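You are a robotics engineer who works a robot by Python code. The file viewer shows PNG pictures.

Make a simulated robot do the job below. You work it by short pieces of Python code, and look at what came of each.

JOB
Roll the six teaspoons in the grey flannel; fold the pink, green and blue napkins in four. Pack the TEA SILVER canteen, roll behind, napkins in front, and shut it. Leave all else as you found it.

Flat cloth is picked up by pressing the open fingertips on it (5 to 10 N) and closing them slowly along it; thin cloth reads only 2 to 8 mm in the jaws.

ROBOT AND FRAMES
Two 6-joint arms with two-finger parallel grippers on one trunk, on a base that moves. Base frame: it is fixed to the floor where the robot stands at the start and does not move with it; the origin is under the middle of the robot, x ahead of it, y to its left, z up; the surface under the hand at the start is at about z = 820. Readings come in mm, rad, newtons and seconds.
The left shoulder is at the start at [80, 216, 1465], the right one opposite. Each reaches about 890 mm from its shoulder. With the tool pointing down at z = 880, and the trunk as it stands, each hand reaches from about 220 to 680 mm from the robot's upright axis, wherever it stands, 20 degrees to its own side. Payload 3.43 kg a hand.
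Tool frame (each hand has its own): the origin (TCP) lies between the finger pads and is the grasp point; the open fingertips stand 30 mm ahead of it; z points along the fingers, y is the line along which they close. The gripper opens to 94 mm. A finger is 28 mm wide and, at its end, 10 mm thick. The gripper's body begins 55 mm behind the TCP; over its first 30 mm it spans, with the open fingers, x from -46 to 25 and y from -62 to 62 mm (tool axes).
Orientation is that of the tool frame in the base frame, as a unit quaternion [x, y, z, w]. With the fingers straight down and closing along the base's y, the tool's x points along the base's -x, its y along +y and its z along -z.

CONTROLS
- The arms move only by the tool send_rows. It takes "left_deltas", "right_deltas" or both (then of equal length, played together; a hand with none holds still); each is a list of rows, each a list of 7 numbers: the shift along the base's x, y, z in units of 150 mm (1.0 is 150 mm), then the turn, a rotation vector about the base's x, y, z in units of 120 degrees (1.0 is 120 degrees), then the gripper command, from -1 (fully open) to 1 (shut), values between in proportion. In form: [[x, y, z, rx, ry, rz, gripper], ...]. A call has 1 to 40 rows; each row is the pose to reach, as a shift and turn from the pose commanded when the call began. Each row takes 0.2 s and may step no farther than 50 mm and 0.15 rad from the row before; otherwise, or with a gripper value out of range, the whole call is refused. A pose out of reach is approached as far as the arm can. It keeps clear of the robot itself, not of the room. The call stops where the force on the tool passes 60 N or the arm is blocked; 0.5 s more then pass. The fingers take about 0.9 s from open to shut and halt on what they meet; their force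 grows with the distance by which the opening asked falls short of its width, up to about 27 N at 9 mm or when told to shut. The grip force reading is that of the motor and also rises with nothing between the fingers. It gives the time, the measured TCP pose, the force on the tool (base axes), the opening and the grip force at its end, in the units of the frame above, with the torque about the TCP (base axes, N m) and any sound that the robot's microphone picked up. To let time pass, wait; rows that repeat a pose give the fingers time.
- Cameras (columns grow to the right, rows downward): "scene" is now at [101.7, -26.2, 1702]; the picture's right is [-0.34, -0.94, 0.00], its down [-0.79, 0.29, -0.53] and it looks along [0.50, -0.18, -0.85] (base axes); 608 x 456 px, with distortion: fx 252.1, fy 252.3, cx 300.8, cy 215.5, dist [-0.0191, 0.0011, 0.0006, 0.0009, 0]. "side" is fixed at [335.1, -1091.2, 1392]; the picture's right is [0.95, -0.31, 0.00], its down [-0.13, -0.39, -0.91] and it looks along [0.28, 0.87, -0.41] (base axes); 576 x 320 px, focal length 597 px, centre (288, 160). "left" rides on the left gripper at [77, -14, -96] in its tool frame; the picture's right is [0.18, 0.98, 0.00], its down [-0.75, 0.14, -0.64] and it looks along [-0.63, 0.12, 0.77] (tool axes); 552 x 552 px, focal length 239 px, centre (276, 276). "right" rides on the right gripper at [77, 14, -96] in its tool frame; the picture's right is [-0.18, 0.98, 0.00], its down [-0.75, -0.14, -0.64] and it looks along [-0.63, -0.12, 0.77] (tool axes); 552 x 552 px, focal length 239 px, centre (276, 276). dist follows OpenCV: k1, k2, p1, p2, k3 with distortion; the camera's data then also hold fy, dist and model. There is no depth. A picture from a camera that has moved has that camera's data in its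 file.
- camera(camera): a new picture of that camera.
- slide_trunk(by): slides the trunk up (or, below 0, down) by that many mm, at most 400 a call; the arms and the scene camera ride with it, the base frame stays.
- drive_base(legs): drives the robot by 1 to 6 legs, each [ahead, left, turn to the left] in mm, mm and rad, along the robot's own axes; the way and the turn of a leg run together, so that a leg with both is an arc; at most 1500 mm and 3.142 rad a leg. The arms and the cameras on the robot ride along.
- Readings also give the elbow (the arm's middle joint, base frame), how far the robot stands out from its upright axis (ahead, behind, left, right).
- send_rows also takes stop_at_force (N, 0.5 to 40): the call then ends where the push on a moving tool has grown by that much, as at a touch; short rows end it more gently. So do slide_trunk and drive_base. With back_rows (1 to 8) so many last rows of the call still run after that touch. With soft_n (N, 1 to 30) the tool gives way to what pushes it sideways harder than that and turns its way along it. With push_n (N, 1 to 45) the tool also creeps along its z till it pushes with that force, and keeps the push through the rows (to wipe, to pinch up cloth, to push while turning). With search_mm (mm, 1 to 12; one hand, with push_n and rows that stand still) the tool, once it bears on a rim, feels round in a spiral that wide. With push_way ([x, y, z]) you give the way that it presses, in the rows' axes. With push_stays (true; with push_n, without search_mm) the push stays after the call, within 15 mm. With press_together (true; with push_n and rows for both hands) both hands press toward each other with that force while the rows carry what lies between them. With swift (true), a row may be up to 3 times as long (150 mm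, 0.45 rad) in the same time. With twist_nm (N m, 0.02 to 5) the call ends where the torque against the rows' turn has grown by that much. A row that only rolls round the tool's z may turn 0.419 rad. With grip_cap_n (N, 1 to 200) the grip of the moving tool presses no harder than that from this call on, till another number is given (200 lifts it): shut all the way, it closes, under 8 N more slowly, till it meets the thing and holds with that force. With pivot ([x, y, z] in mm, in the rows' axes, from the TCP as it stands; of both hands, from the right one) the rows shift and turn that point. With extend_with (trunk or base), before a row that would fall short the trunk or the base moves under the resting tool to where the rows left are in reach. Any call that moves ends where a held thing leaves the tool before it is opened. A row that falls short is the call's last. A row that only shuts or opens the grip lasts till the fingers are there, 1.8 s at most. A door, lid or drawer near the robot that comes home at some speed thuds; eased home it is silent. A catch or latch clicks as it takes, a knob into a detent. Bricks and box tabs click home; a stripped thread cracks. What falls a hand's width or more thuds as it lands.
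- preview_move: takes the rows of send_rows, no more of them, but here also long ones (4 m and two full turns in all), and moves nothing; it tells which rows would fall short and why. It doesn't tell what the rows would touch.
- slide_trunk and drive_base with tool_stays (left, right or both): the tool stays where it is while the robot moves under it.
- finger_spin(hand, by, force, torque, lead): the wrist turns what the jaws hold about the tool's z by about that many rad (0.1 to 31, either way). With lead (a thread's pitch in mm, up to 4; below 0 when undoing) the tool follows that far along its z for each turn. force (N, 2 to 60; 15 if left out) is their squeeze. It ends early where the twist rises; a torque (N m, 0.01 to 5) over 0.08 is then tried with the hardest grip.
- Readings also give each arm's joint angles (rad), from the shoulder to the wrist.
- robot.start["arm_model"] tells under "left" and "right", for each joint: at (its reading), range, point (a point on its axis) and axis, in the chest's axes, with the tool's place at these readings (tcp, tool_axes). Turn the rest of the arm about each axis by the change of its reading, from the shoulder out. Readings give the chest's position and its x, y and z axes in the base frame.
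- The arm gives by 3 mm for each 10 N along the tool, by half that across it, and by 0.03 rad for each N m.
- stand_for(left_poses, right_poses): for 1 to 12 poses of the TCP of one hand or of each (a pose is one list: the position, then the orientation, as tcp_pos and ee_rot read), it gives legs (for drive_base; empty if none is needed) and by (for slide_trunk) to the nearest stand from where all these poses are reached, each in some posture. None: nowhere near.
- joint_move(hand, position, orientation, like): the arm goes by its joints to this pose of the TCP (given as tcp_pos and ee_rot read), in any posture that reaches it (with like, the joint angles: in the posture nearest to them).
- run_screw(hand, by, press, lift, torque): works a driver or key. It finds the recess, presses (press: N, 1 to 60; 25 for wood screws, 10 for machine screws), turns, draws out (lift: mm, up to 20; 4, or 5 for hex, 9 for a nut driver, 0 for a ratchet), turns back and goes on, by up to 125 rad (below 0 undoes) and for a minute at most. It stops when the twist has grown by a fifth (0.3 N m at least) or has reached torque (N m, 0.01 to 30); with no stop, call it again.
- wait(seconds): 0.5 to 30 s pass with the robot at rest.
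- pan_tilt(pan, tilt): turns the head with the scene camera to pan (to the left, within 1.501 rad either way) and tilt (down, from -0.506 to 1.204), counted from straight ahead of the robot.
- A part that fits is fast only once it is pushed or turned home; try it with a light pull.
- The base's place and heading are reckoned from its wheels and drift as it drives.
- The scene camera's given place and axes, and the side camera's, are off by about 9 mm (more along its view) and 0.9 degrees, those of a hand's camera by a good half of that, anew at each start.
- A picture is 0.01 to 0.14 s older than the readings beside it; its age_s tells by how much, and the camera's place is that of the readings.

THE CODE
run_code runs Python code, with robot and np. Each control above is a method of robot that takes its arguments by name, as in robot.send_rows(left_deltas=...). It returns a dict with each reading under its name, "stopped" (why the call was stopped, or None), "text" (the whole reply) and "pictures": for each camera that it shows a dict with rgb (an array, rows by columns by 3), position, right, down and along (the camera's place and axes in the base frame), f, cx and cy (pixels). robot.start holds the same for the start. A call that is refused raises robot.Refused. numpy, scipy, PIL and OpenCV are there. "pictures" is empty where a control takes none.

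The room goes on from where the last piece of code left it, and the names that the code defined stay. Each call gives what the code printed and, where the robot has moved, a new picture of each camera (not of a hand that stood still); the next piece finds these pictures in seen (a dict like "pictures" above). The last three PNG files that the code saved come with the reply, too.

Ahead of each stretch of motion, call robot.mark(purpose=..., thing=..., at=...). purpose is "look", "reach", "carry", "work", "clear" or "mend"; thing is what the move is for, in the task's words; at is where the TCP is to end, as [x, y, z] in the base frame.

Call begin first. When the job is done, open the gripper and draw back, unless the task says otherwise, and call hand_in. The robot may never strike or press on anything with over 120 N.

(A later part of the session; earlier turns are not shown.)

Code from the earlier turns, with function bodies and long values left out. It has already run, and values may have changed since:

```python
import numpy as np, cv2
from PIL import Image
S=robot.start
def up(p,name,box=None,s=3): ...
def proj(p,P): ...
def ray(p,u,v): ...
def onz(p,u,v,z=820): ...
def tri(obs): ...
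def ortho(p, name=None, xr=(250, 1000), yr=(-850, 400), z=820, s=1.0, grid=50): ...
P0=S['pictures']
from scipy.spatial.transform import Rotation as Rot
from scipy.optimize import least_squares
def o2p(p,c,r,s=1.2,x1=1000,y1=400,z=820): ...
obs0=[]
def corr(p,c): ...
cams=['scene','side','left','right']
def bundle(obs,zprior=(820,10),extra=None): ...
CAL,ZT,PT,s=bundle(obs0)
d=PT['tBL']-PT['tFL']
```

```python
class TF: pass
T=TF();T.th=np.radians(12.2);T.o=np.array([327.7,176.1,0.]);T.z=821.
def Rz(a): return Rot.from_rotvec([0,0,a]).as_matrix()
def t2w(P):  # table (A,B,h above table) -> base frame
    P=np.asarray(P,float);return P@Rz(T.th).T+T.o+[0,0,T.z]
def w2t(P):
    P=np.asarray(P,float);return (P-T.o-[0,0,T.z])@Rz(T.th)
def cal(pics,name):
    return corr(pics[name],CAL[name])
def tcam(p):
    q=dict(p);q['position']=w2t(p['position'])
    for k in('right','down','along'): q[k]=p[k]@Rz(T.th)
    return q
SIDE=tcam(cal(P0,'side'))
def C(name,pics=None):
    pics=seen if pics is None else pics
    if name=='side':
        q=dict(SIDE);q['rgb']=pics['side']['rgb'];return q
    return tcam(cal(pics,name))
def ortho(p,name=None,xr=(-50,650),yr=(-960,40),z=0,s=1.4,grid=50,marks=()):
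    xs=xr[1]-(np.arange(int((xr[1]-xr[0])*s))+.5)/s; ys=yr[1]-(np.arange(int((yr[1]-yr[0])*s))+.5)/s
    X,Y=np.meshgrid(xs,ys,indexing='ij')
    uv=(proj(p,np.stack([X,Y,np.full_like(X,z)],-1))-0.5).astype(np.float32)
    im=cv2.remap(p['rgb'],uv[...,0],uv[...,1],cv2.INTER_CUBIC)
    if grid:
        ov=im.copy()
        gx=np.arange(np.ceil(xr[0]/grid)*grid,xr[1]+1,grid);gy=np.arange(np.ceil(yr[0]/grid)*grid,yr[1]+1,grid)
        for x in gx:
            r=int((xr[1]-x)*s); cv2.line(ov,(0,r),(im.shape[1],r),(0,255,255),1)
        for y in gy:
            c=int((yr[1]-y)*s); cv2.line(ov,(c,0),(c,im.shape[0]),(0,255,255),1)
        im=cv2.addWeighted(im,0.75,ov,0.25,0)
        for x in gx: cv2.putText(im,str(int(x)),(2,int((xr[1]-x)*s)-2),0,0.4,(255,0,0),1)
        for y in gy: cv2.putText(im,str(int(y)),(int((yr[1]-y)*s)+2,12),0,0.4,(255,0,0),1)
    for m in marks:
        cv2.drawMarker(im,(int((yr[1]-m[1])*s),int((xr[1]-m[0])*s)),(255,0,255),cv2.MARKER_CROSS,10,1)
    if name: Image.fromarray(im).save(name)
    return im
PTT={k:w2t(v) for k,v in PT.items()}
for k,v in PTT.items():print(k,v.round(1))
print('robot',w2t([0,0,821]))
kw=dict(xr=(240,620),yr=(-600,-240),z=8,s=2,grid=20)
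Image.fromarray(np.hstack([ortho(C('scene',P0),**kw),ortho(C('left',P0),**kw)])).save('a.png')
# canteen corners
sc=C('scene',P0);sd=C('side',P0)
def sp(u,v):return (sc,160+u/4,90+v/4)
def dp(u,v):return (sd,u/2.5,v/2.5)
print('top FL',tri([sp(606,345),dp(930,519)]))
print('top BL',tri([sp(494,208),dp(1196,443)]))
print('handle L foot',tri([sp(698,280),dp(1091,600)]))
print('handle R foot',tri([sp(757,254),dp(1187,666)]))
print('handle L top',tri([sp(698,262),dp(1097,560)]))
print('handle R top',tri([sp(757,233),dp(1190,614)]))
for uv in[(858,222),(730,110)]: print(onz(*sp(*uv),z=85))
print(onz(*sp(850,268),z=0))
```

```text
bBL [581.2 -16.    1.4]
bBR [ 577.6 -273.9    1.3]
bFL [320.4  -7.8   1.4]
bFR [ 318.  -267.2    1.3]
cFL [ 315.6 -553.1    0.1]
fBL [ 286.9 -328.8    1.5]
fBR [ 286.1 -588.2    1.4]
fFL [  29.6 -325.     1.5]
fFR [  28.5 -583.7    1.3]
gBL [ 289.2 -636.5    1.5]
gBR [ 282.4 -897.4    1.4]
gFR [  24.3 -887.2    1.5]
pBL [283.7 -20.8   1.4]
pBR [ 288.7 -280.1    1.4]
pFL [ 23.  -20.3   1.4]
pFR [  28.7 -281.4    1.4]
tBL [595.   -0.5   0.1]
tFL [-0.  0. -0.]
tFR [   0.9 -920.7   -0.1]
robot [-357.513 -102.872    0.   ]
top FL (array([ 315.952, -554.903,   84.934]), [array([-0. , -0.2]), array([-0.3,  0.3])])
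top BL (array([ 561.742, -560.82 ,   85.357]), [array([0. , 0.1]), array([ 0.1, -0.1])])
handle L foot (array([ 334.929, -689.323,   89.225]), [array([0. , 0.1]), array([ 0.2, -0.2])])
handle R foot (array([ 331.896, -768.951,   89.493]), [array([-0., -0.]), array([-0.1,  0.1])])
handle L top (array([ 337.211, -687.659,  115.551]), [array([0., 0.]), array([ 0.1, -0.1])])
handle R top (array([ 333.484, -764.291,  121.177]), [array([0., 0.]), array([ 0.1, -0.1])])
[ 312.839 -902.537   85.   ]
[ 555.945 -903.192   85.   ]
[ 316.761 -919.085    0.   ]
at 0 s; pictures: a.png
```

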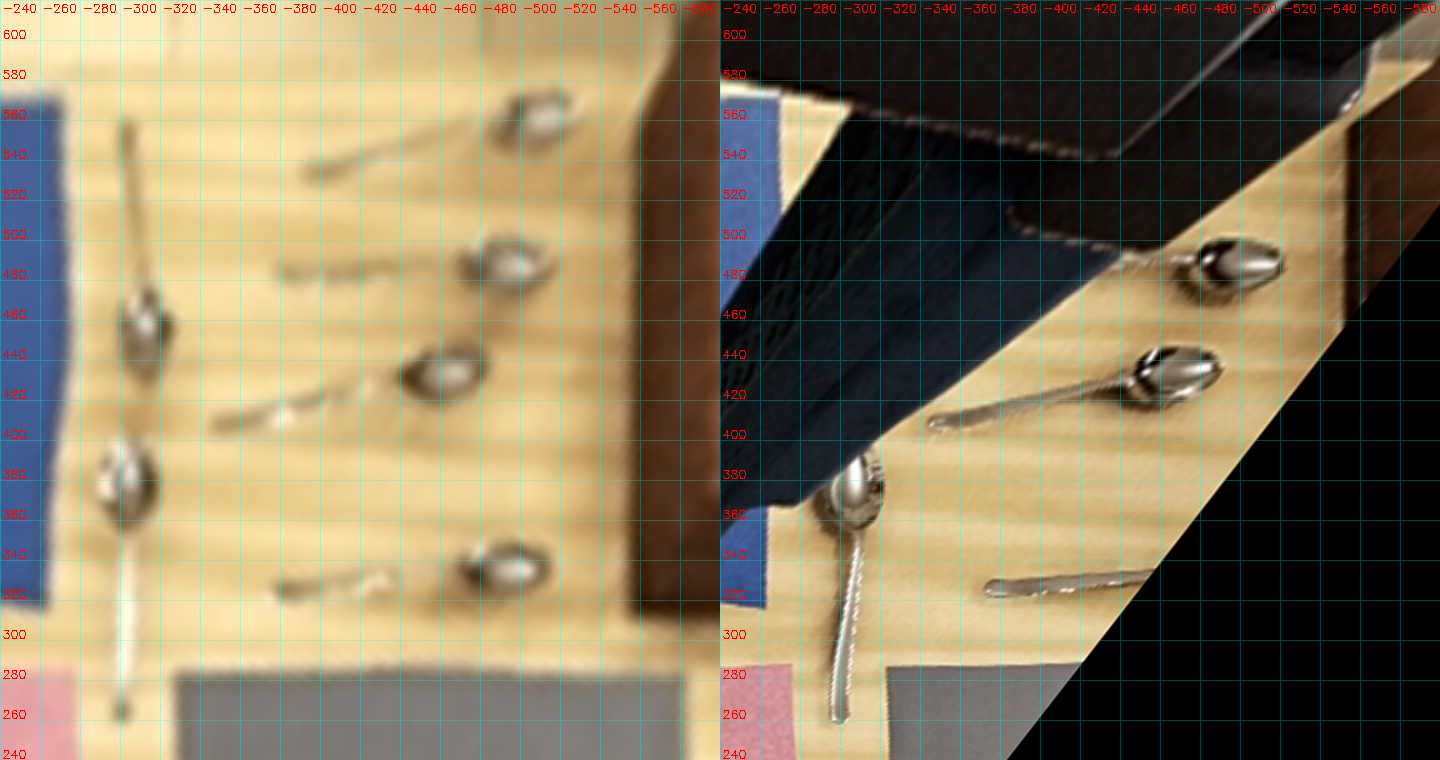

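```python
AM=S['arm_model']
def fk(hand,q):
    m=AM[hand];R=np.eye(3);t=np.zeros(3);pts=[]
    for i in range(7):
        ax=np.array(m['axis'][i]);p=np.array(m['point'][i])
        pts.append(R@p+t)
        if np.linalg.norm(ax)<.5: continue
        Ri=Rot.from_rotvec(ax/np.linalg.norm(ax)*(q[i]-m['at'][i])).as_matrix()
        t=R@(p-Ri@p)+t;R=R@Ri
    return R@np.array(m['tcp'])+t,R@np.array(m['tool_axes']).T,pts
IDX=[0,1,3,4,5,6]
def ik(hand,P,Rm,stand,q0=None):
    # P,Rm in table frame; stand=(A,B,heading,trunk)
    Rb=Rz(stand[2]);Pc=Rb.T@(np.array(P,float)-[stand[0],stand[1],1464.5+stand[3]-821]);Rc=Rb.T@Rm
    m=AM[hand];lo=np.array(m['range'])[IDX,0];hi=np.array(m['range'])[IDX,1]
    def r(v):
        q=np.zeros(7);q[IDX]=v;p,R,_=fk(hand,q)
        return np.r_[p-Pc,200*Rot.from_matrix(R@Rc.T).as_rotvec()]
    best=None
    sgn=1 if hand=='left' else -1
    yaw=np.arctan2(Pc[1]-sgn*216,Pc[0]-80)*sgn
    for j7 in([0,2,-2] if q0 is None else [None]):
        v0=np.array([yaw,0.4,1.3,0,-1.7,j7]) if q0 is None else np.array(q0)[IDX]
        s=least_squares(r,np.clip(v0,lo+1e-3,hi-1e-3),bounds=(lo,hi),max_nfev=60)
        if best is None or s.cost<best.cost-1e-3:best=s
        if best.cost<0.1:break
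    q=np.zeros(7);q[IDX]=best.x
    el=Rb@fk(hand,q)[2][3]+[stand[0],stand[1],1464.5+stand[3]-821]
    return np.sqrt(2*best.cost),q,el
RD=np.array([[-1,0,0],[0,1,0],[0,0,-1.]]).T
def ori(yaw=0,pitch=0,side=0):
    # table frame. yaw(deg) about vertical: 0 = closing along B, camera toward the robot; +90: camera to the right.
    # pitch>0: fingers point away from the robot (+A); side>0: fingers point to the left (+B)
    return Rot.from_rotvec([np.radians(side),0,0]).as_matrix()@Rot.from_rotvec([0,-np.radians(pitch),0]).as_matrix()@Rz(np.radians(yaw))@RD
print(ori(90)[:,0],ori(0,30)[:,2],ori(0,0,30)[:,2])
for st in[(-175,-480,0,-140),(-175,-480,0,-110),(-175,-430,0,-140),(-175,-350,0,-140)]:
  print(st)
  for n,h,P,R in[('s4','right',(547,-460,31),ori(100)),('s4l','left',(547,-460,31),ori(-80)),('s4up','right',(540,-460,90),ori(100,10)),('s3','right',(486,-449,31),ori(90)),('s6','left',(492,-309,31),ori(0)),('s1','right',(331,-447,31),ori(90)),('s1u','right',(331,-447,80),ori(90)),('pl','right',(180,-455,45),ori(90)),('pl','right',(180,-455,75),ori(90,10)),('pl','left',(180,-455,45),ori(-90))]:
    e,q,el=ik(h,P,R,st);print('  ',n,round(e,1),q.round(2),el.round())
```

```text
[-0. -1.  0.] [ 0.5    0.    -0.866] [ 0.     0.5   -0.866]
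(-175, -480, 0, -140)
   s4 37.2 [-0.35  1.08  0.    0.22  0.   -1.17 -1.39] [ 221. -579.  366.]
   s4l 28.5 [-0.3   1.08  0.    0.22  0.   -1.2  -1.1 ] [ 227. -362.  365.]
   s4up 0.0 [-0.37  1.03  0.    0.48 -0.07 -1.35 -1.36] [ 212. -575.  349.]
   s3 1.4 [-0.4   1.07  0.    0.22  0.   -1.28 -1.17] [ 213. -565.  361.]
   s6 0.0 [-0.08  0.73  0.    0.88  0.   -1.61  0.08] [ 174. -285.  259.]
   s1 0.0 [-0.53  0.41  0.    1.44  0.   -1.84 -1.04] [  58. -606.  186.]
   s1u 0.0 [-0.53  0.44  0.    1.54  0.   -1.98 -1.04] [  67. -601.  192.]
   pl 2.6 [-0.72  0.07  0.    1.95  0.   -2.01 -0.85] [ -49. -655.  145.]
   pl 0.0 [-0.79  0.03  0.    2.09 -0.14 -1.99 -0.85] [ -60. -661.  143.]
   pl 4.8 [-0.61 -0.02  0.    2.05  0.   -2.01 -0.97] [ -71. -281.  141.]
(-175, -480, 0, -110)
   s4 46.2 [-0.35  1.04  0.    0.22  0.   -1.11 -1.39] [ 216. -582.  382.]
   s4l 37.5 [-0.3   1.04  0.    0.22  0.   -1.13 -1.1 ] [ 221. -361.  381.]
   s4up 3.2 [-0.37  1.11  0.    0.22 -0.07 -1.15 -1.35] [ 222. -571.  405.]
   s3 10.4 [-0.4   1.02  0.    0.22  0.   -1.21 -1.17] [ 207. -567.  377.]
   s6 0.0 [-0.08  0.75  0.    0.75  0.   -1.5   0.08] [ 179. -285.  294.]
   s1 0.0 [-0.53  0.4   0.    1.36  0.   -1.76 -1.04] [  56. -608.  214.]
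   s1u 0.0 [-0.53  0.42  0.    1.48  0.   -1.9  -1.04] [  61. -604.  218.]
   pl 0.0 [-0.72  0.05  0.    1.88  0.   -1.93 -0.85] [ -54. -659.  174.]
   pl 0.0 [-0.79  0.    0.    2.02 -0.13 -1.9  -0.83] [ -69. -669.  171.]
   pl 0.0 [-0.61 -0.03  0.    1.97  0.   -1.94 -0.97] [ -75. -279.  170.]
(-175, -430, 0, -140)
   s4 26.5 [-0.28  1.08  0.    0.22  0.   -1.21 -1.46] [ 228. -552.  365.]
   s4l 39.6 [-0.37  1.08  0.    0.22  0.   -1.17 -1.03] [ 220. -335.  366.]
   s4up 0.0 [-0.3   0.91  0.    0.72 -0.05 -1.46 -1.44] [ 200. -554.  310.]
   s3 0.0 [-0.33  0.86  0.    0.63  0.   -1.5  -1.24] [ 189. -550.  297.]
   s6 0.0 [-0.16  0.76  0.    0.83  0.   -1.59  0.16] [ 178. -258.  267.]
   s1 0.0 [-0.44  0.34  0.    1.54  0.   -1.88 -1.13] [  47. -579.  175.]
   s1u 2.6 [-0.44  0.37  0.    1.64  0.   -2.01 -1.13] [  56. -575.  180.]
   pl 4.8 [-0.61 -0.02  0.    2.05  0.   -2.01 -0.97] [ -71. -629.  141.]
   pl 0.0 [-0.67 -0.05  0.    2.18 -0.12 -1.99 -0.96] [ -82. -635.  140.]
   pl 2.6 [-0.72  0.07  0.    1.95  0.   -2.01 -0.85] [ -49. -255.  145.]
(-175, -350, 0, -140)
   s4 14.5 [-0.16  1.07  0.    0.22  0.   -1.24 -1.58] [ 236. -511.  363.]
   s4l 62.3 [-0.47  1.09  0.    0.22  0.   -1.1  -0.93] [ 206. -287.  368.]
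   s4up 0.0 [-0.17  0.82  0.    0.9  -0.03 -1.54 -1.57] [ 190. -515.  282.]
   s3 0.0 [-0.2   0.75  0.    0.85  0.   -1.6  -1.37] [ 174. -512.  264.]
   s6 0.0 [-0.29  0.86  0.    0.64  0.   -1.5   0.29] [ 191. -219.  295.]
   s1 0.0 [-0.27  0.27  0.    1.65  0.   -1.91 -1.3 ] [  31. -530.  164.]
   s1u 10.1 [-0.27  0.29  0.    1.76  0.   -2.01 -1.3 ] [  37. -529.  166.]
   pl 5.4 [-0.38 -0.13  0.    2.16  0.   -2.01 -1.19] [-104. -569.  139.]
   pl 0.0 [-0.43 -0.17  0.    2.3  -0.08 -1.97 -1.18] [-118. -576.  140.]
   pl 0.0 [-0.86  0.22  0.    1.75  0.   -1.98 -0.71] [ -20. -223.  158.]
at 0 s; pictures: none, as the robot has not moved
```

```python
from scipy.spatial.transform import Slerp
ST=dict(S); GW={'left':94.,'right':94.}; LOG=[]
def upd(r):
    for k,v in r.items():
        if k not in('pictures','arm_model'): ST[k]=v
    return r
def pose(h):
    return w2t(ST[h+'_tcp_pos']),Rz(T.th).T@Rot.from_quat(ST[h+'_ee_rot']).as_matrix()
def base():
    x,y,a=ST['robot x, y, heading'];p=w2t([x,y,0]);return np.array([p[0],p[1],a-T.th,ST['chest position'][2]-1464.5])
def show(hs=('left','right')):
    for h in hs:
        p,R=pose(h);tip=p+30*R[:,2]
        print(h,'tcp',p.round(1),'tip',tip.round(1),'z',R[:,2].round(2),'x',R[:,0].round(2),'w',ST[h+'_width'],'gf',ST[h+'_finger_force'],'F',(np.array(ST[h+'_wrist_force'])@Rz(T.th)).round(1),'q',np.round(ST[h+'_joint angles'],2))
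    print('base',base().round(3),'t',ST['t'],'stopped',ST.get('stopped'))
def W(tip,R=None,w=None,r=25,v=None):
    # waypoint given by the fingertip point; r blend radius; v speed (mm per row) on the way to it
    return dict(tip=np.array(tip,float),R=R,w=w,r=r,v=v)
def dense(h,wps,v=42,om=0.135,start=None):
    p0,R0=pose(h) if start is None else start
    P=[p0+30*R0[:,2]];Rs=[R0];Ws=[GW[h]];rs=[0];vs=[v]
    for w in wps:
        P.append(w['tip']);Rs.append(Rs[-1] if w['R'] is None else w['R']);Ws.append(Ws[-1] if w['w'] is None else w['w']);rs.append(w['r']);vs.append(w['v'] or v)
    P=np.array(P);n=len(P);N=60
    u=np.linspace(0,n-1,(n-1)*N+1)
    X=np.stack([np.interp(u,range(n),P[:,k]) for k in range(3)],1)
    L=np.linalg.norm(np.diff(P,axis=0),axis=1)
    for i in range(1,n-1):
        if rs[i]<=0 or L[i-1]<1e-3 or L[i]<1e-3: continue
        a=min(.5,rs[i]/L[i-1]);b=min(.5,rs[i]/L[i])
        A=P[i]+(P[i-1]-P[i])*a;B=P[i]+(P[i+1]-P[i])*b
        m=(u>=i-a)&(u<=i+b);uu=u[m];t=np.where(uu<i,.5*(uu-i+a)/a,.5+.5*(uu-i)/b)[:,None]
        X[m]=(1-t)**2*A+2*t*(1-t)*P[i]+t*t*B
    RR=Slerp(range(n),Rot.from_matrix(np.array(Rs)))(u);WW=np.interp(u,range(n),Ws)
    TC=X-30*RR.as_matrix()[:,:,2]
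    ds=np.linalg.norm(np.diff(TC,axis=0),axis=1);da=(RR[1:]*RR[:-1].inv()).magnitude();dw=np.abs(np.diff(WW))
    vv=np.array(vs)[np.minimum(np.floor(u[:-1]).astype(int)+1,n-1)]
    dt=np.maximum.reduce([ds/vv,da/om,dw/20,np.full_like(ds,1e-6)])
    return np.r_[0,np.cumsum(dt)],TC,RR,WW,(p0,R0)
def sample(d,n,ease=(1,1)):
    t,TC,RR,WW,(p0,R0)=d
    wt=np.ones(n)
    if n>=4:
        if ease[0]: wt[0]=.5
        if ease[1]: wt[-1]=.35;wt[-2]=.7
    ts=np.minimum(np.cumsum(wt)/wt.sum()*t[-1],t[-1])
    X=np.stack([np.interp(ts,t,TC[:,k]) for k in range(3)],1);R=Slerp(t,RR)(ts);w=np.interp(ts,t,WW)
    rows=[]
    for i in range(n):
        dp=Rz(T.th)@(X[i]-p0);dr=Rz(T.th)@Rot.from_matrix(R[i].as_matrix()@R0.T).as_rotvec()
        rows.append([*(dp/150),*(dr/np.radians(120)),float(np.clip(1-2*w[i]/94,-1,1))])
    return [[float(x) for x in r] for r in rows],X,R,w
def plan(left=None,right=None,v=42,ease=(1,1),hold=0,om=0.135):
    ds={h:dense(h,w,v,om) for h,w in(('left',left),('right',right)) if w is not None}
    tt=max(d[0][-1] for d in ds.values())
    n=int(np.ceil(tt+(0.5*ease[0]+.95*ease[1] if tt>2.01 else 0)-1e-6));n=max(n,1)
    out={};info={}
    for h,d in ds.items():
        rows,X,R,w=sample(d,n,ease);out[h+'_deltas']=rows+[rows[-1]]*hold;info[h]=(X,R,w)
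    return out,info
def pv(left=None,right=None,**k):
    rows,info=plan(left,right,**k);r=robot.preview_move(**rows);print(len(list(rows.values())[0]),'rows:',r['text']);return r
def go(left=None,right=None,v=42,ease=(1,1),hold=0,om=0.135,quiet=False,**kw):
    rows,info=plan(left,right,v,ease,hold,om)
    r=upd(robot.send_rows(**rows,**kw))
    for h in info:GW[h]=float(info[h][2][-1])
    if r['stopped']:print('STOPPED',r['stopped'])
    extra=[l for l in r['text'].split('\n') if l.split(':')[0] not in S]
    if extra:print(extra)
    if not quiet:show(tuple(info))
    return r
def mark(purpose,thing,tip=None,R=None):
    at=t2w(np.array(tip,float)-(30*R[:,2] if R is not None else np.array([0,0,-30.])))
    robot.mark(purpose=purpose,thing=thing,at=[float(round(x,1)) for x in at])
def snap(*names):
    out={}
    for n in names: out[n]=robot.camera(camera=n)['pictures'][n]
    LOG.append((dict(ST),out,(T.th,T.o.copy())));return out
STAND1=np.array([-178,-400,0,-120.])
def rel(tip,R,stand):
    # pose now that becomes (tip,R) once the robot is at stand
    b=base();Rd=Rz(b[2]-stand[2])
    return Rd@(np.array(tip,float)-[stand[0],stand[1],stand[3]])+[b[0],b[1],b[3]],Rd@R
show()
tr,Rr=rel((325,-450,75),ori(95,8),STAND1);tl,Rl=rel((325,-240,85),ori(0,10),STAND1)
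print(tr,tl,ik('right',np.array((325,-450,75))-30*ori(95,8)[:,2],ori(95,8),STAND1)[:2],ik('left',np.array((325,-240,85))-30*ori(0,10)[:,2],ori(0,10),STAND1)[:2])
pv([W(tl,Rl,30)],[W(tr,Rr,30)]);
```

```text
left tcp [291.4 -79.  228.9] tip [291.4 -79.  198.9] z [ 0.  0. -1.] x [-0.98  0.21  0.  ] w 94.1 gf 0.0 F [0. 0. 0.] q [-0.1   0.61  0.    1.28  0.   -1.89  0.1 ]
right tcp [ -14.3 -461.4  176.1] tip [ -14.4 -461.6  146.1] z [-0.   -0.01 -1.  ] x [-0.98  0.22  0.  ] w 94.1 gf 0.1 F [0. 0. 0.] q [ 0.18 -0.01  0.    2.02 -0.01 -2.01 -0.18]
base [-355.339 -101.807   -0.206    0.   ] t 0.0 stopped None
[ 126.809 -253.603  195.   ] [169.749 -48.04  205.   ] (np.float64(2.457808950826229e-11), array([-0.401,  0.262,  0.   ,  1.824, -0.059, -1.957, -1.283])) (np.float64(3.5229105860591213e-13), array([-0.144,  0.178,  0.   ,  1.973, -0.027, -1.977,  0.132]))
14 rows: every row is in reach
at 0 s; pictures: scene, side
```

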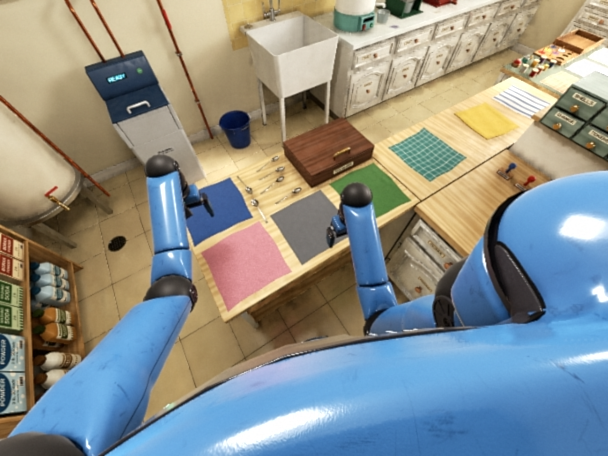

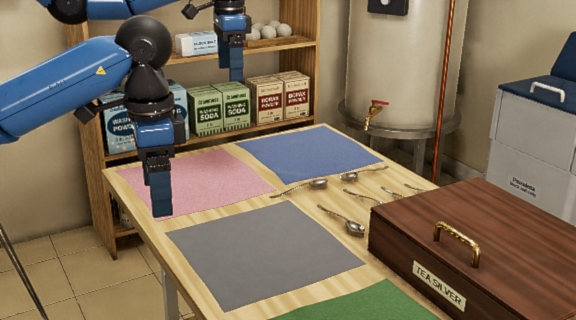

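```python
tl,Rl=rel((325,-230,85),ori(0,10),STAND1)
mark('reach','teaspoons',tr,Rr)
go([W(tl,Rl,30)],[W(tr,Rr,30)]);
```

```text
["left joints allow a turn about the tool's z of: [2.967, -2.793]", "right joints allow a turn about the tool's z of: [4.189, -1.571]"]
left tcp [166.8 -37.3 234.5] tip [171.8 -38.3 204.9] z [ 0.17 -0.04 -0.99] x [-0.96  0.2  -0.17] w 31.5 gf 0.0 F [ 2.2 -0.2  0. ] q [-0.11  0.18  0.    1.98 -0.02 -1.98  0.1 ]
right tcp [ 122.7 -253.1  224.8] tip [ 126.8 -254.   195.1] z [ 0.14 -0.03 -0.99] x [-0.12 -0.99  0.01] w 29.1 gf 0.0 F [ 0.1  0.1 -0.1] q [-0.41  0.27  0.    1.81 -0.06 -1.96 -1.29]
base [-355.339 -101.807   -0.206    0.   ] t 3.5 stopped None
at 4 s; pictures: scene, right, left, side
```

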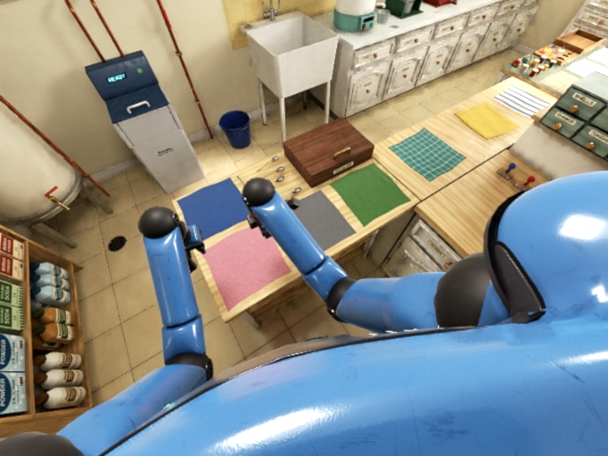

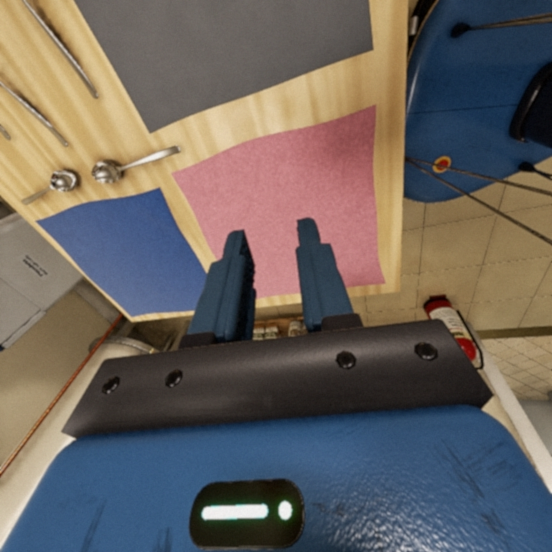

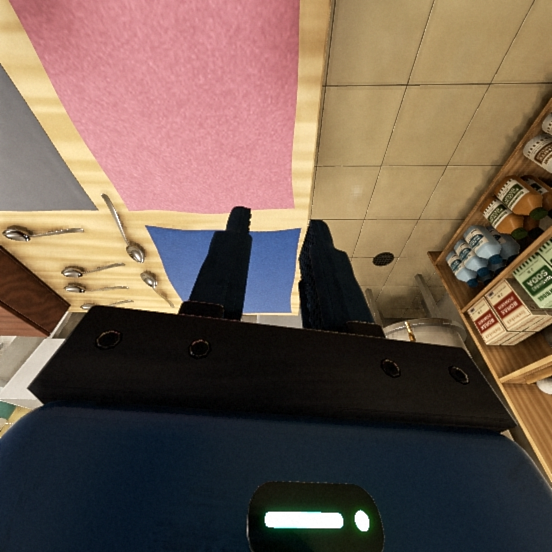

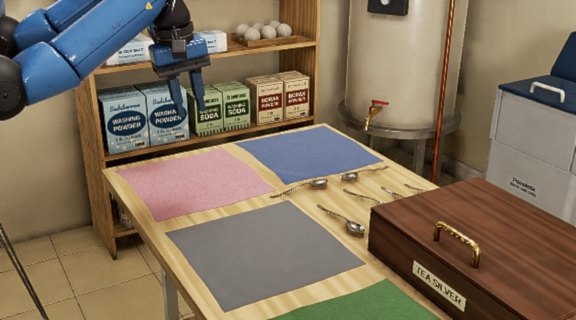

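```python
from scipy.ndimage import map_coordinates,gaussian_filter1d
P1=dict(seen)
def sampl(p,X):
    uv=proj(p,X)-0.5
    return np.stack([map_coordinates(p['rgb'][...,k].astype(float),[uv[...,1],uv[...,0]],order=1,mode='constant',cval=np.nan) for k in range(3)],-1)
def corner(p,c,d1,d2,z=1.4,span=(6,28),rng=9):
    # c: guess (A,B); d1,d2 unit dirs of the two edges leaving the corner; returns refined point, quality
    c=np.array(c[:2],float);L=[];Q=[]
    for d,o in((d1,d2),(d2,d1)):
        d=np.array(d,float);o=np.array(o,float)
        ss=np.linspace(*span,10);tt=np.arange(-rng,rng+.01,.25)
        X=c+ss[:,None,None]*d+tt[None,:,None]*o
        I=sampl(p,np.concatenate([X,np.full(X.shape[:2]+(1,),z)],-1))
        if np.isnan(I).any(): return None,0
        a=I[:,:5].mean((0,1));b=I[:,-5:].mean((0,1));f=(I-a)@(b-a)/((b-a)@(b-a)+1e-6)
        e=rng-np.clip(f,0,1).sum(1)*.25+.125
        k=np.polyfit(ss,e,1);Q.append(np.std(e-np.polyval(k,ss)));L.append((c+k[1]*o,d+k[0]*o))
        if np.linalg.norm(b-a)<25:return None,0
    s=np.linalg.solve(np.array([L[0][1],-L[1][1]]).T,L[1][0]-L[0][0])
    return L[0][0]+s[0]*L[0][1],max(Q)
def dirs(k): return ([1,0] if k[1]=='F' else [-1,0]),([0,-1] if k[2]=='L' else [0,1])
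def autoobs(pics,cs,keys,verbose=True,rng=9):
    out=[]
    for cam in cs:
        p=C(cam,pics)
        for k in keys:
            x,q=corner(p,PTT[k],*dirs(k),rng=rng)
            if x is None or q>0.5 or np.linalg.norm(x-PTT[k][:2])>rng: continue
            x,q=corner(p,x,*dirs(k),rng=7)
            if x is None or q>0.5: continue
            out.append((cam,pics[cam],k,proj(p,[*x,1.4])))
            if verbose:print(cam,k,(x-PTT[k][:2]).round(1),round(q,2),end=' | ')
        print()
    return out
CK=[k for k in PTT if k[0] in 'pfbg']
oA=autoobs(P0,cams,CK);oB=autoobs(P1,cams,CK)
up(P1['right'],'a.png',(380,0,552,280),4)
```

```text
scene bBR [0.4 1.7] 0.28 | scene bFL [-1.1  0.2] 0.28 | scene bFR [-0.1  2.9] 0.31 | scene fBL [1.6 2.3] 0.19 | scene fBR [0.9 1.5] 0.23 | scene fFL [0.3 0.6] 0.34 | scene gBL [0.9 1.8] 0.27 | scene gBR [-0.9 -2.8] 0.26 | scene gFR [-2.2  0.6] 0.33 | scene pBR [-1.4 -3.3] 0.48 | scene pFR [0.4 1. ] 0.35 | 
side fBR [0.9 1. ] 0.34 | side fFR [-1.7 -0.5] 0.3 | side gBL [1.7 0.7] 0.33 | side pBR [2.1 2.3] 0.18 | 
left bBL [0.6 0.1] 0.36 | left bBR [ 4.8 -0. ] 0.29 | left bFL [0.4 0.4] 0.27 | left bFR [-0.7  0.1] 0.3 | left fBL [1.6 2.4] 0.42 | 
right fFL [-0.8  0.3] 0.32 | right fFR [-0.2 -1.7] 0.18 | right gFR [-0.6 -2.7] 0.33 | 
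scene bBL [-1.2 -1.2] 0.13 | scene bBR [0.2 1.9] 0.26 | scene fBR [1.3 1.5] 0.37 | scene fFR [-0.3 -1.1] 0.25 | scene gBL [0.2 1.6] 0.45 | scene gBR [-0.2 -2.7] 0.26 | scene gFR [-2.1  0.8] 0.29 | 
side fBR [1.  1.1] 0.33 | side fFL [-2.   1.4] 0.38 | side fFR [-1.8 -0.5] 0.33 | side gBL [1.7 0.6] 0.34 | side pBR [2.  2.4] 0.16 | 
left bBL [-2.1 -0.3] 0.3 | left bFR [-1.5  0.9] 0.31 | left fBL [1.5 3. ] 0.49 | left pBR [ 0.8 -0.3] 0.38 | 
right bBR [10.6 -3.5] 0.26 | right fBL [ 8.5 -1.8] 0.35 | right fFL [ 2.5 -2.9] 0.39 |
at 4 s; pictures: a.png
```

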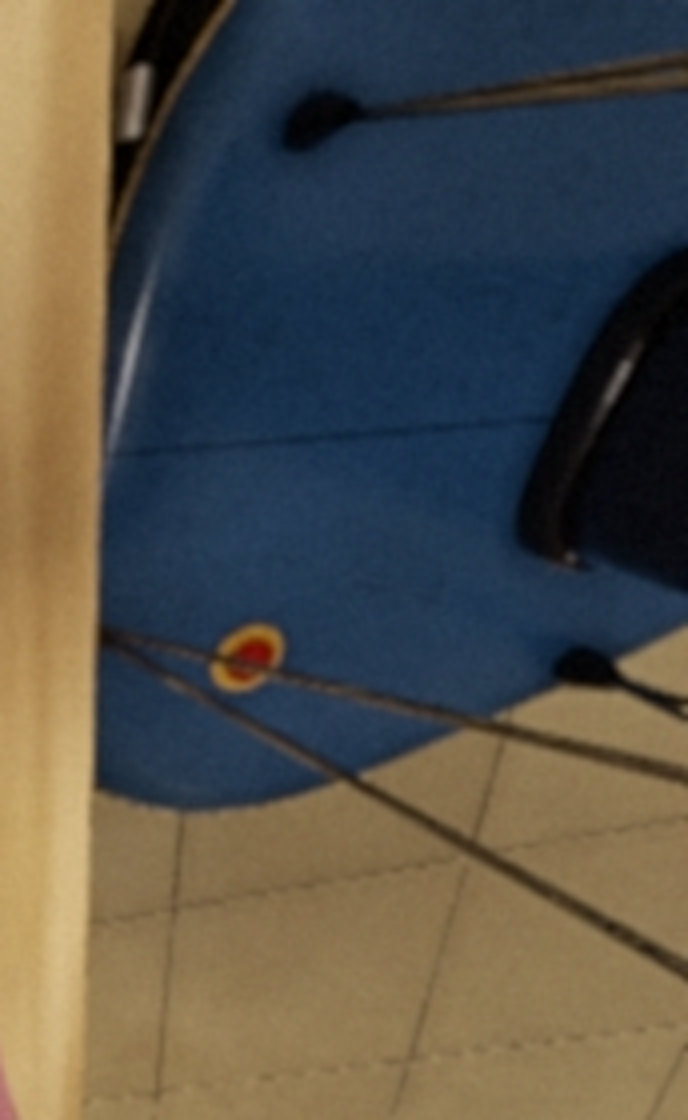

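```python
man=[o for o in obs0 if not any(a[0]==o[0] and a[2]==o[2] for a in oA)]
OBS=man+oA+[o for o in oB if o[0] in('left','right') or not any(a[0]==o[0] and a[2]==o[2] for a in oA)]
CAL,ZT,PT,s=bundle(OBS)
print(ZT,s.cost,CAL)
SIDE=tcam(cal(P0,'side'));PTT={k:w2t(v) for k,v in PT.items()}
mk=list(PTT.values())
ortho(C('right',P1),'a.png',xr=(-30,620),yr=(-520,30),z=1,s=1.8,marks=mk,grid=0)
ortho(C('left',P1),'b.png',xr=(100,620),yr=(-620,30),z=1,s=1.8,marks=mk,grid=0)
up(P1['side'],'c.png',(0,120,200,320),4)
```

```text
821.0944752492503 16.381133204008993 {'scene': array([ -1.053,  -2.361, -13.466,   0.007,  -0.014,   0.008]), 'side': array([ 4.244, -5.883,  1.178, -0.006,  0.009, -0.006]), 'left': array([-2.738,  1.443,  4.626, -0.001,  0.   , -0.005]), 'right': array([ 2.444, -1.946,  0.875,  0.001,  0.002,  0.006])}
at 4 s; pictures: a.png, b.png, c.png
```

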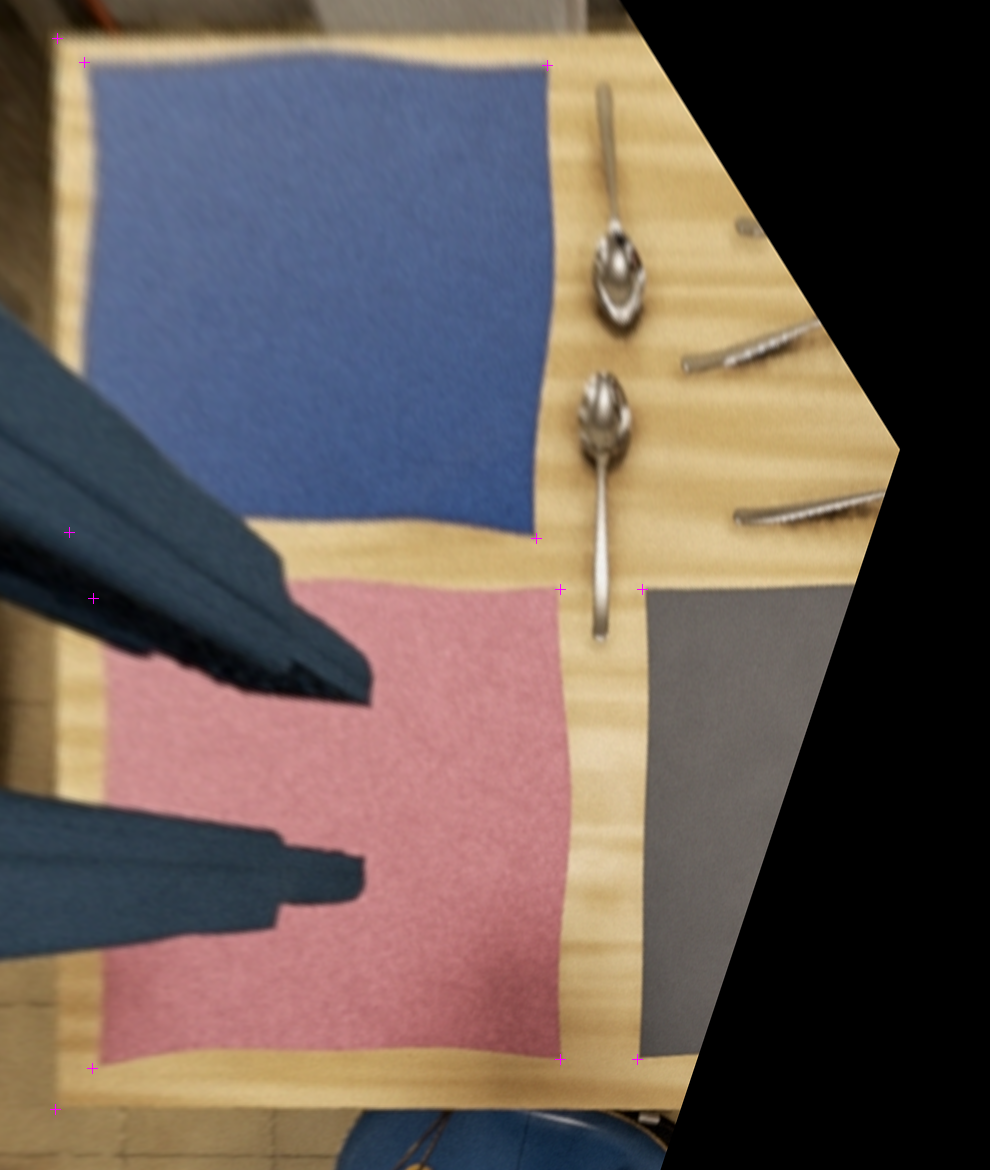

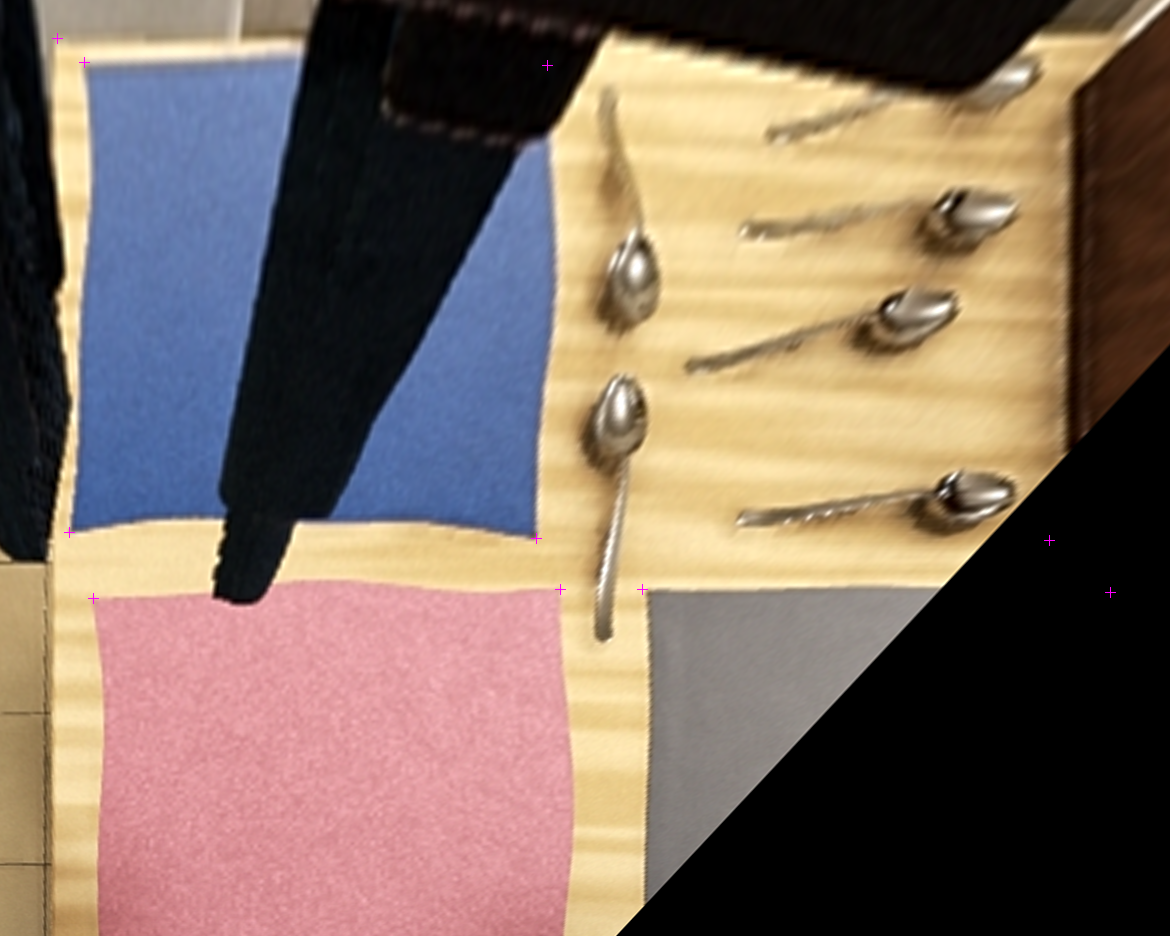

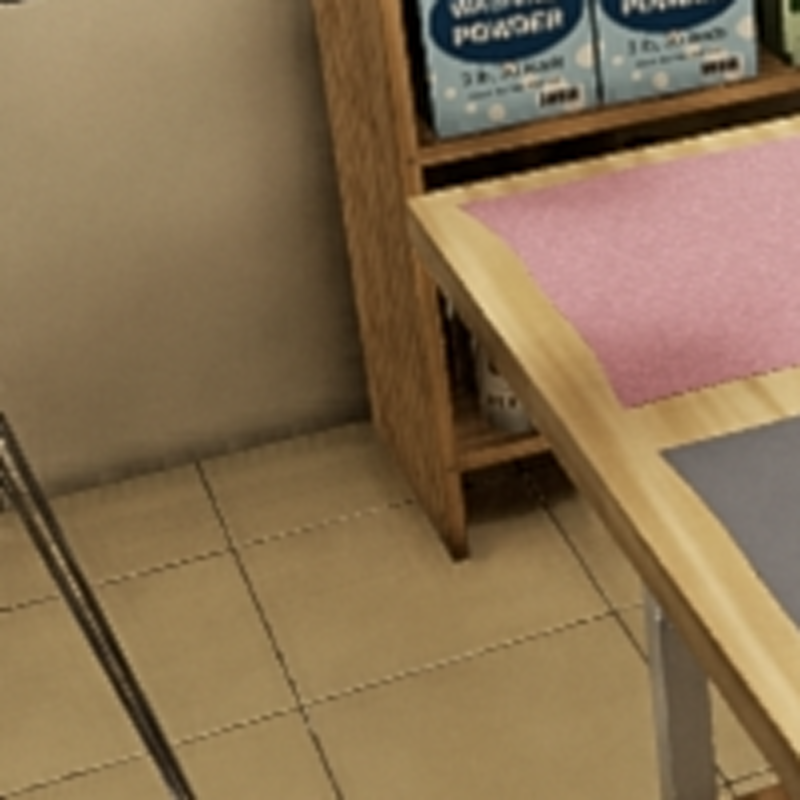

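```python
pr=C('right',P1);pl=C('left',P1)
def oo(p,c,r,x1=620,y1=30,s=1.8,z=1): return proj(p,[x1-r/s,y1-c/s,z])
add=[('right',P1['right'],k,oo(pr,*v)) for k,v in dict(bBL=(90,67),bFR=(534,535),pBR=(558,589),pFL=(100,1066),pFR=(561,1059),tFL=(57,1106),tBL=(53,37)).items()]
add+=[('left',P1['left'],k,oo(pl,*v)) for k,v in dict(bFL=(71,532),pBL=(94,599),tBL=(54,46)).items()]
spo={'s5end':((600,641),(604,642)),'s5tip':((604,371),(623,373)),'s5neck':((602,455),(620,460)),'s6end':((604,84),(608,87)),'s6tip':((624,328),(633,322)),'s6neck':((616,228),(638,228)),'s1end':((734,517),(737,519)),'s2end':((682,366),(686,368))}
spo={k:(oo(pr,*a),oo(pl,*b)) for k,(a,b) in spo.items()}
for k in('s5end','s6end','s1end','s2end','s5tip'):
    add+=[('right',P1['right'],'_'+k,spo[k][0]),('left',P1['left'],'_'+k,spo[k][1])]
OBS2=OBS+add
CAL,ZT,PT,s=bundle(OBS2)
print(ZT,s.cost,CAL)
SIDE=tcam(cal(P0,'side'));PTT={k:w2t(v) for k,v in PT.items()}
pr=C('right',P1);pl=C('left',P1)
for k,(a,b) in spo.items():print(k,tri([(pr,*a),(pl,*b)]))
for k,v in PTT.items():print(k,v.round(1),end='; ')
print()
# rods: robot frame
rr=cal(P1,'right');ss=cal(P1,'side')
for z in(250,300,350):
    print(z,[onz(rr,380+u/4,v/4,z).round() for u,v in[(310,125),(100,635),(585,668),(110,450),(520,520),(180,810)]])
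for uv in[(0,420),(185,800)]:
    d=ray(ss,uv[0]/4,120+uv[1]/4)
    print([ (ss['position']+d*(y-ss['position'][1])/d[1]).round() for y in(-150,0,150)])
```

```text
820.8068562701937 22.209780761550434 {'scene': array([ -1.399,  -3.325, -13.545,   0.006,  -0.014,   0.008]), 'side': array([ 3.847, -4.229,  2.652, -0.005,  0.01 , -0.006]), 'left': array([-1.889,  1.277,  5.129, -0.002,  0.   , -0.005]), 'right': array([ 1.609, -2.361,  0.5  , -0.002,  0.004,  0.007])}
s5end (array([ 263.074, -303.214,    2.71 ]), [array([ 0., -0.]), array([0., 0.])])
s5tip (array([ 402.523, -305.962,   11.667]), [array([ 0.1, -0.1]), array([0. , 0.1])])
s5neck (array([ 356.912, -304.935,   11.363]), [array([ 0.6, -0.3]), array([0. , 0.5])])
s6end (array([ 569.347, -305.28 ,    3.307]), [array([-0.,  0.]), array([ 0., -0.])])
s6tip (array([ 435.186, -316.365,    5.102]), [array([-1. ,  0.4]), array([-0. , -0.7])])
s6neck (array([ 477.781, -312.398,   13.211]), [array([-0.2,  0.1]), array([ 0. , -0.1])])
s1end (array([ 331.478, -377.186,    2.43 ]), [array([ 0.1, -0. ]), array([0. , 0.1])])
s2end (array([ 414.272, -348.364,    3.101]), [array([ 0., -0.]), array([0., 0.])])
_s1end [ 331.5 -377.2    2.5]; _s2end [ 414.3 -348.4    3.1]; _s5end [ 263.1 -303.2    2.7]; _s5tip [ 402.6 -306.    11.7]; _s6end [ 569.3 -305.3    3.3]; bBL [586.  -16.6   1.2]; bBR [ 584.  -273.7    1.2]; bFL [324.8  -8.2   1.3]; bFR [ 321.9 -267.     1.3]; cFL [ 319.8 -552.9   -0. ]; fBL [ 293.  -326.7    1.1]; fBR [ 291.1 -586.9    1.3]; fFL [  31.8 -324.4    1.4]; fFR [  30.8 -583.9    1.3]; gBL [ 294.9 -635.5    1.3]; gBR [ 285.2 -899.2    1.3]; gFR [  26.  -885.9    1.3]; pBL [287.9 -21.3   1.3]; pBR [ 293.1 -280.1    1.5]; pFL [ 27.2 -22.9   1.2]; pFR [  31.9 -281.5    1.3]; tBL [599.9   0.5  -0.1]; tFL [ 4.8  0.4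 -0.2]; tFR [   3.5 -917.    -0.2]; 
250 [array([ 141., -166.,  250.]), array([192., 122., 250.]), array([-175.,  166.,  250.]), array([216.,  -6., 250.]), array([-79.,  59., 250.]), array([ 87., 275., 250.])]
300 [array([ 160., -164.,  300.]), array([208., 108., 300.]), array([-138.,  150.,  300.]), array([231., -12., 300.]), array([-48.,  48., 300.]), array([109., 252., 300.])]
350 [array([ 179., -162.,  350.]), array([224.,  94., 350.]), array([-102.,  133.,  350.]), array([245., -19., 350.]), array([-16.,  38., 350.]), array([131., 229., 350.])]
[array([ 168., -150.,  894.]), array([140.,   0., 814.]), array([112., 150., 734.])]
[array([ 208., -150.,  692.]), array([186.,   0., 580.]), array([165., 150., 467.])]
at 4 s; pictures: none, as the robot has not moved
```

```python
def drive(A,B,hd=0,**kw):
    b=base();th=hd-b[2];d=(Rz(-b[2])@np.array([A-b[0],B-b[1],0]))
    d=Rz(-th/2)@d*(1 if abs(th)<1e-4 else th/(2*np.sin(th/2)))
    r=upd(robot.drive_base(legs=[[float(d[0]),float(d[1]),float(th)]],**kw))
    print([l for l in r['text'].split('\n') if l.split(':')[0] not in S]);show();return r
mark('reach','teaspoons',(325,-450,195))
drive(-174,-400);
```

```text
[]
left tcp [ 320.9 -224.5  235.1] tip [ 326.2 -224.5  205.6] z [ 0.18 -0.   -0.98] x [-0.98 -0.01 -0.18] w 31.5 gf 0.1 F [ 1.5 -0.3  1. ] q [-0.11  0.17  0.    1.98 -0.02 -1.98  0.1 ]
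right tcp [ 323.7 -444.4  225.2] tip [ 327.9 -444.4  195.5] z [ 0.14  0.   -0.99] x [ 0.1  -1.    0.01] w 29.1 gf 0.1 F [ 0.7 -0.5 -0.3] q [-0.41  0.27  0.    1.81 -0.06 -1.95 -1.28]
base [-175.173 -402.778    0.003    0.   ] t 6.3 stopped None
at 6 s; pictures: scene, right, left, side
```

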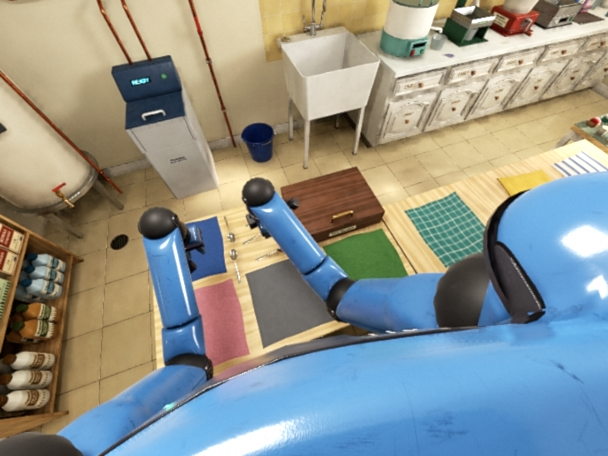

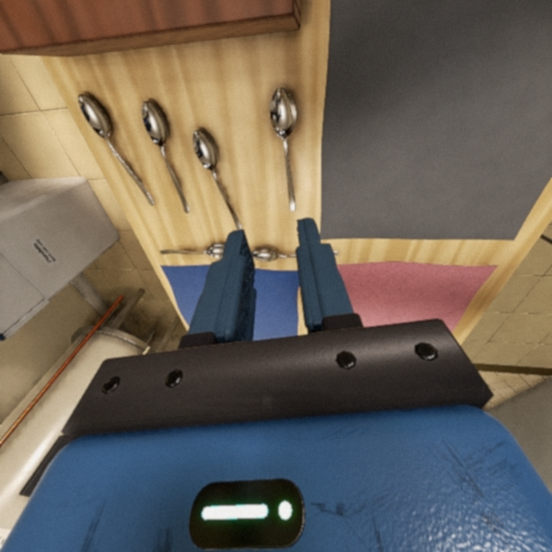

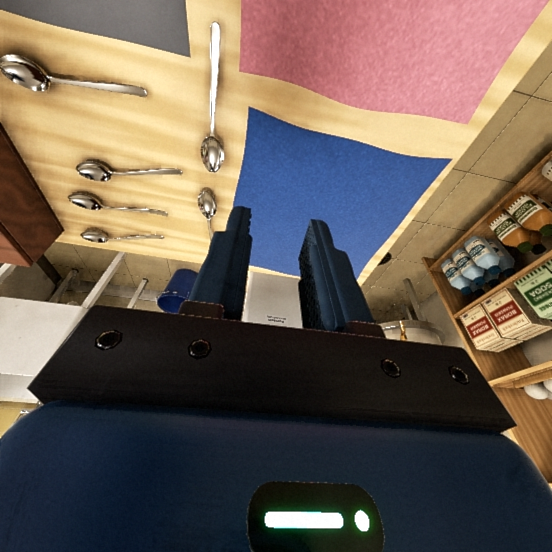

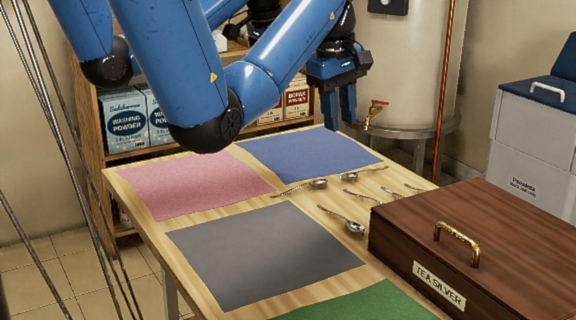

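```python
P2=dict(seen)
o2=autoobs(P2,['scene','left','right'],CK)
mark('reach','teaspoons',(328,-444,75))
r=upd(robot.slide_trunk(by=-120));show()
P3=snap('scene','left','right','side')
o3=autoobs(P3,['scene','left','right'],CK)
mk=list(PTT.values())
kw=dict(xr=(230,610),yr=(-600,-220),z=2,s=2,grid=20,marks=mk)
Image.fromarray(np.hstack([ortho(C('left',P2),**kw),ortho(C('right',P2),**kw)])).save('a.png')
Image.fromarray(np.hstack([ortho(C('left',P3),**kw),ortho(C('right',P3),**kw)])).save('b.png')
```

```text
scene bBR [1.2 2.8] 0.16 | scene bFR [2.5 1.7] 0.39 | scene fBL [1.  1.9] 0.35 | scene fFL [2.6 1.3] 0.24 | scene gBL [6.2 5.2] 0.3 | 
left bFL [0.4 0. ] 0.27 | left bFR [0.6 1.2] 0.25 | left fBL [0.6 2.1] 0.34 | 
right bBR [-0.4  0.6] 0.39 | right fFL [ 2.8 -0.3] 0.25 | 
left tcp [ 322.3 -225.5  115.7] tip [ 327.6 -225.5   86.2] z [ 0.18 -0.   -0.98] x [-0.98 -0.01 -0.18] w 31.5 gf 0.1 F [ 0.2 -0.1  0.4] q [-0.1   0.18  0.    1.98 -0.02 -1.98  0.1 ]
right tcp [ 325.2 -445.6  104.8] tip [ 329.4 -445.5   75.1] z [ 0.14  0.   -0.99] x [ 0.1  -1.    0.01] w 29.1 gf 0.0 F [-0.1 -1.1  0.9] q [-0.41  0.27  0.    1.81 -0.06 -1.95 -1.28]
base [-174.999 -402.918    0.003 -119.7  ] t 8.3 stopped None
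scene bBR [-0.   2.4] 0.2 | scene bFL [1.1 1.7] 0.17 | scene bFR [2.2 1.8] 0.36 | scene fBL [1.2 2.1] 0.27 | scene fFL [2.6 1.9] 0.28 | scene gBL [2.6 1.9] 0.33 | 
left bFR [0.5 1.3] 0.32 | left fBL [0.2 3.8] 0.47 | 
right bBR [-0.8 -0.2] 0.27 |
at 8 s; pictures: scene, right, left, side, a.png, b.png
```

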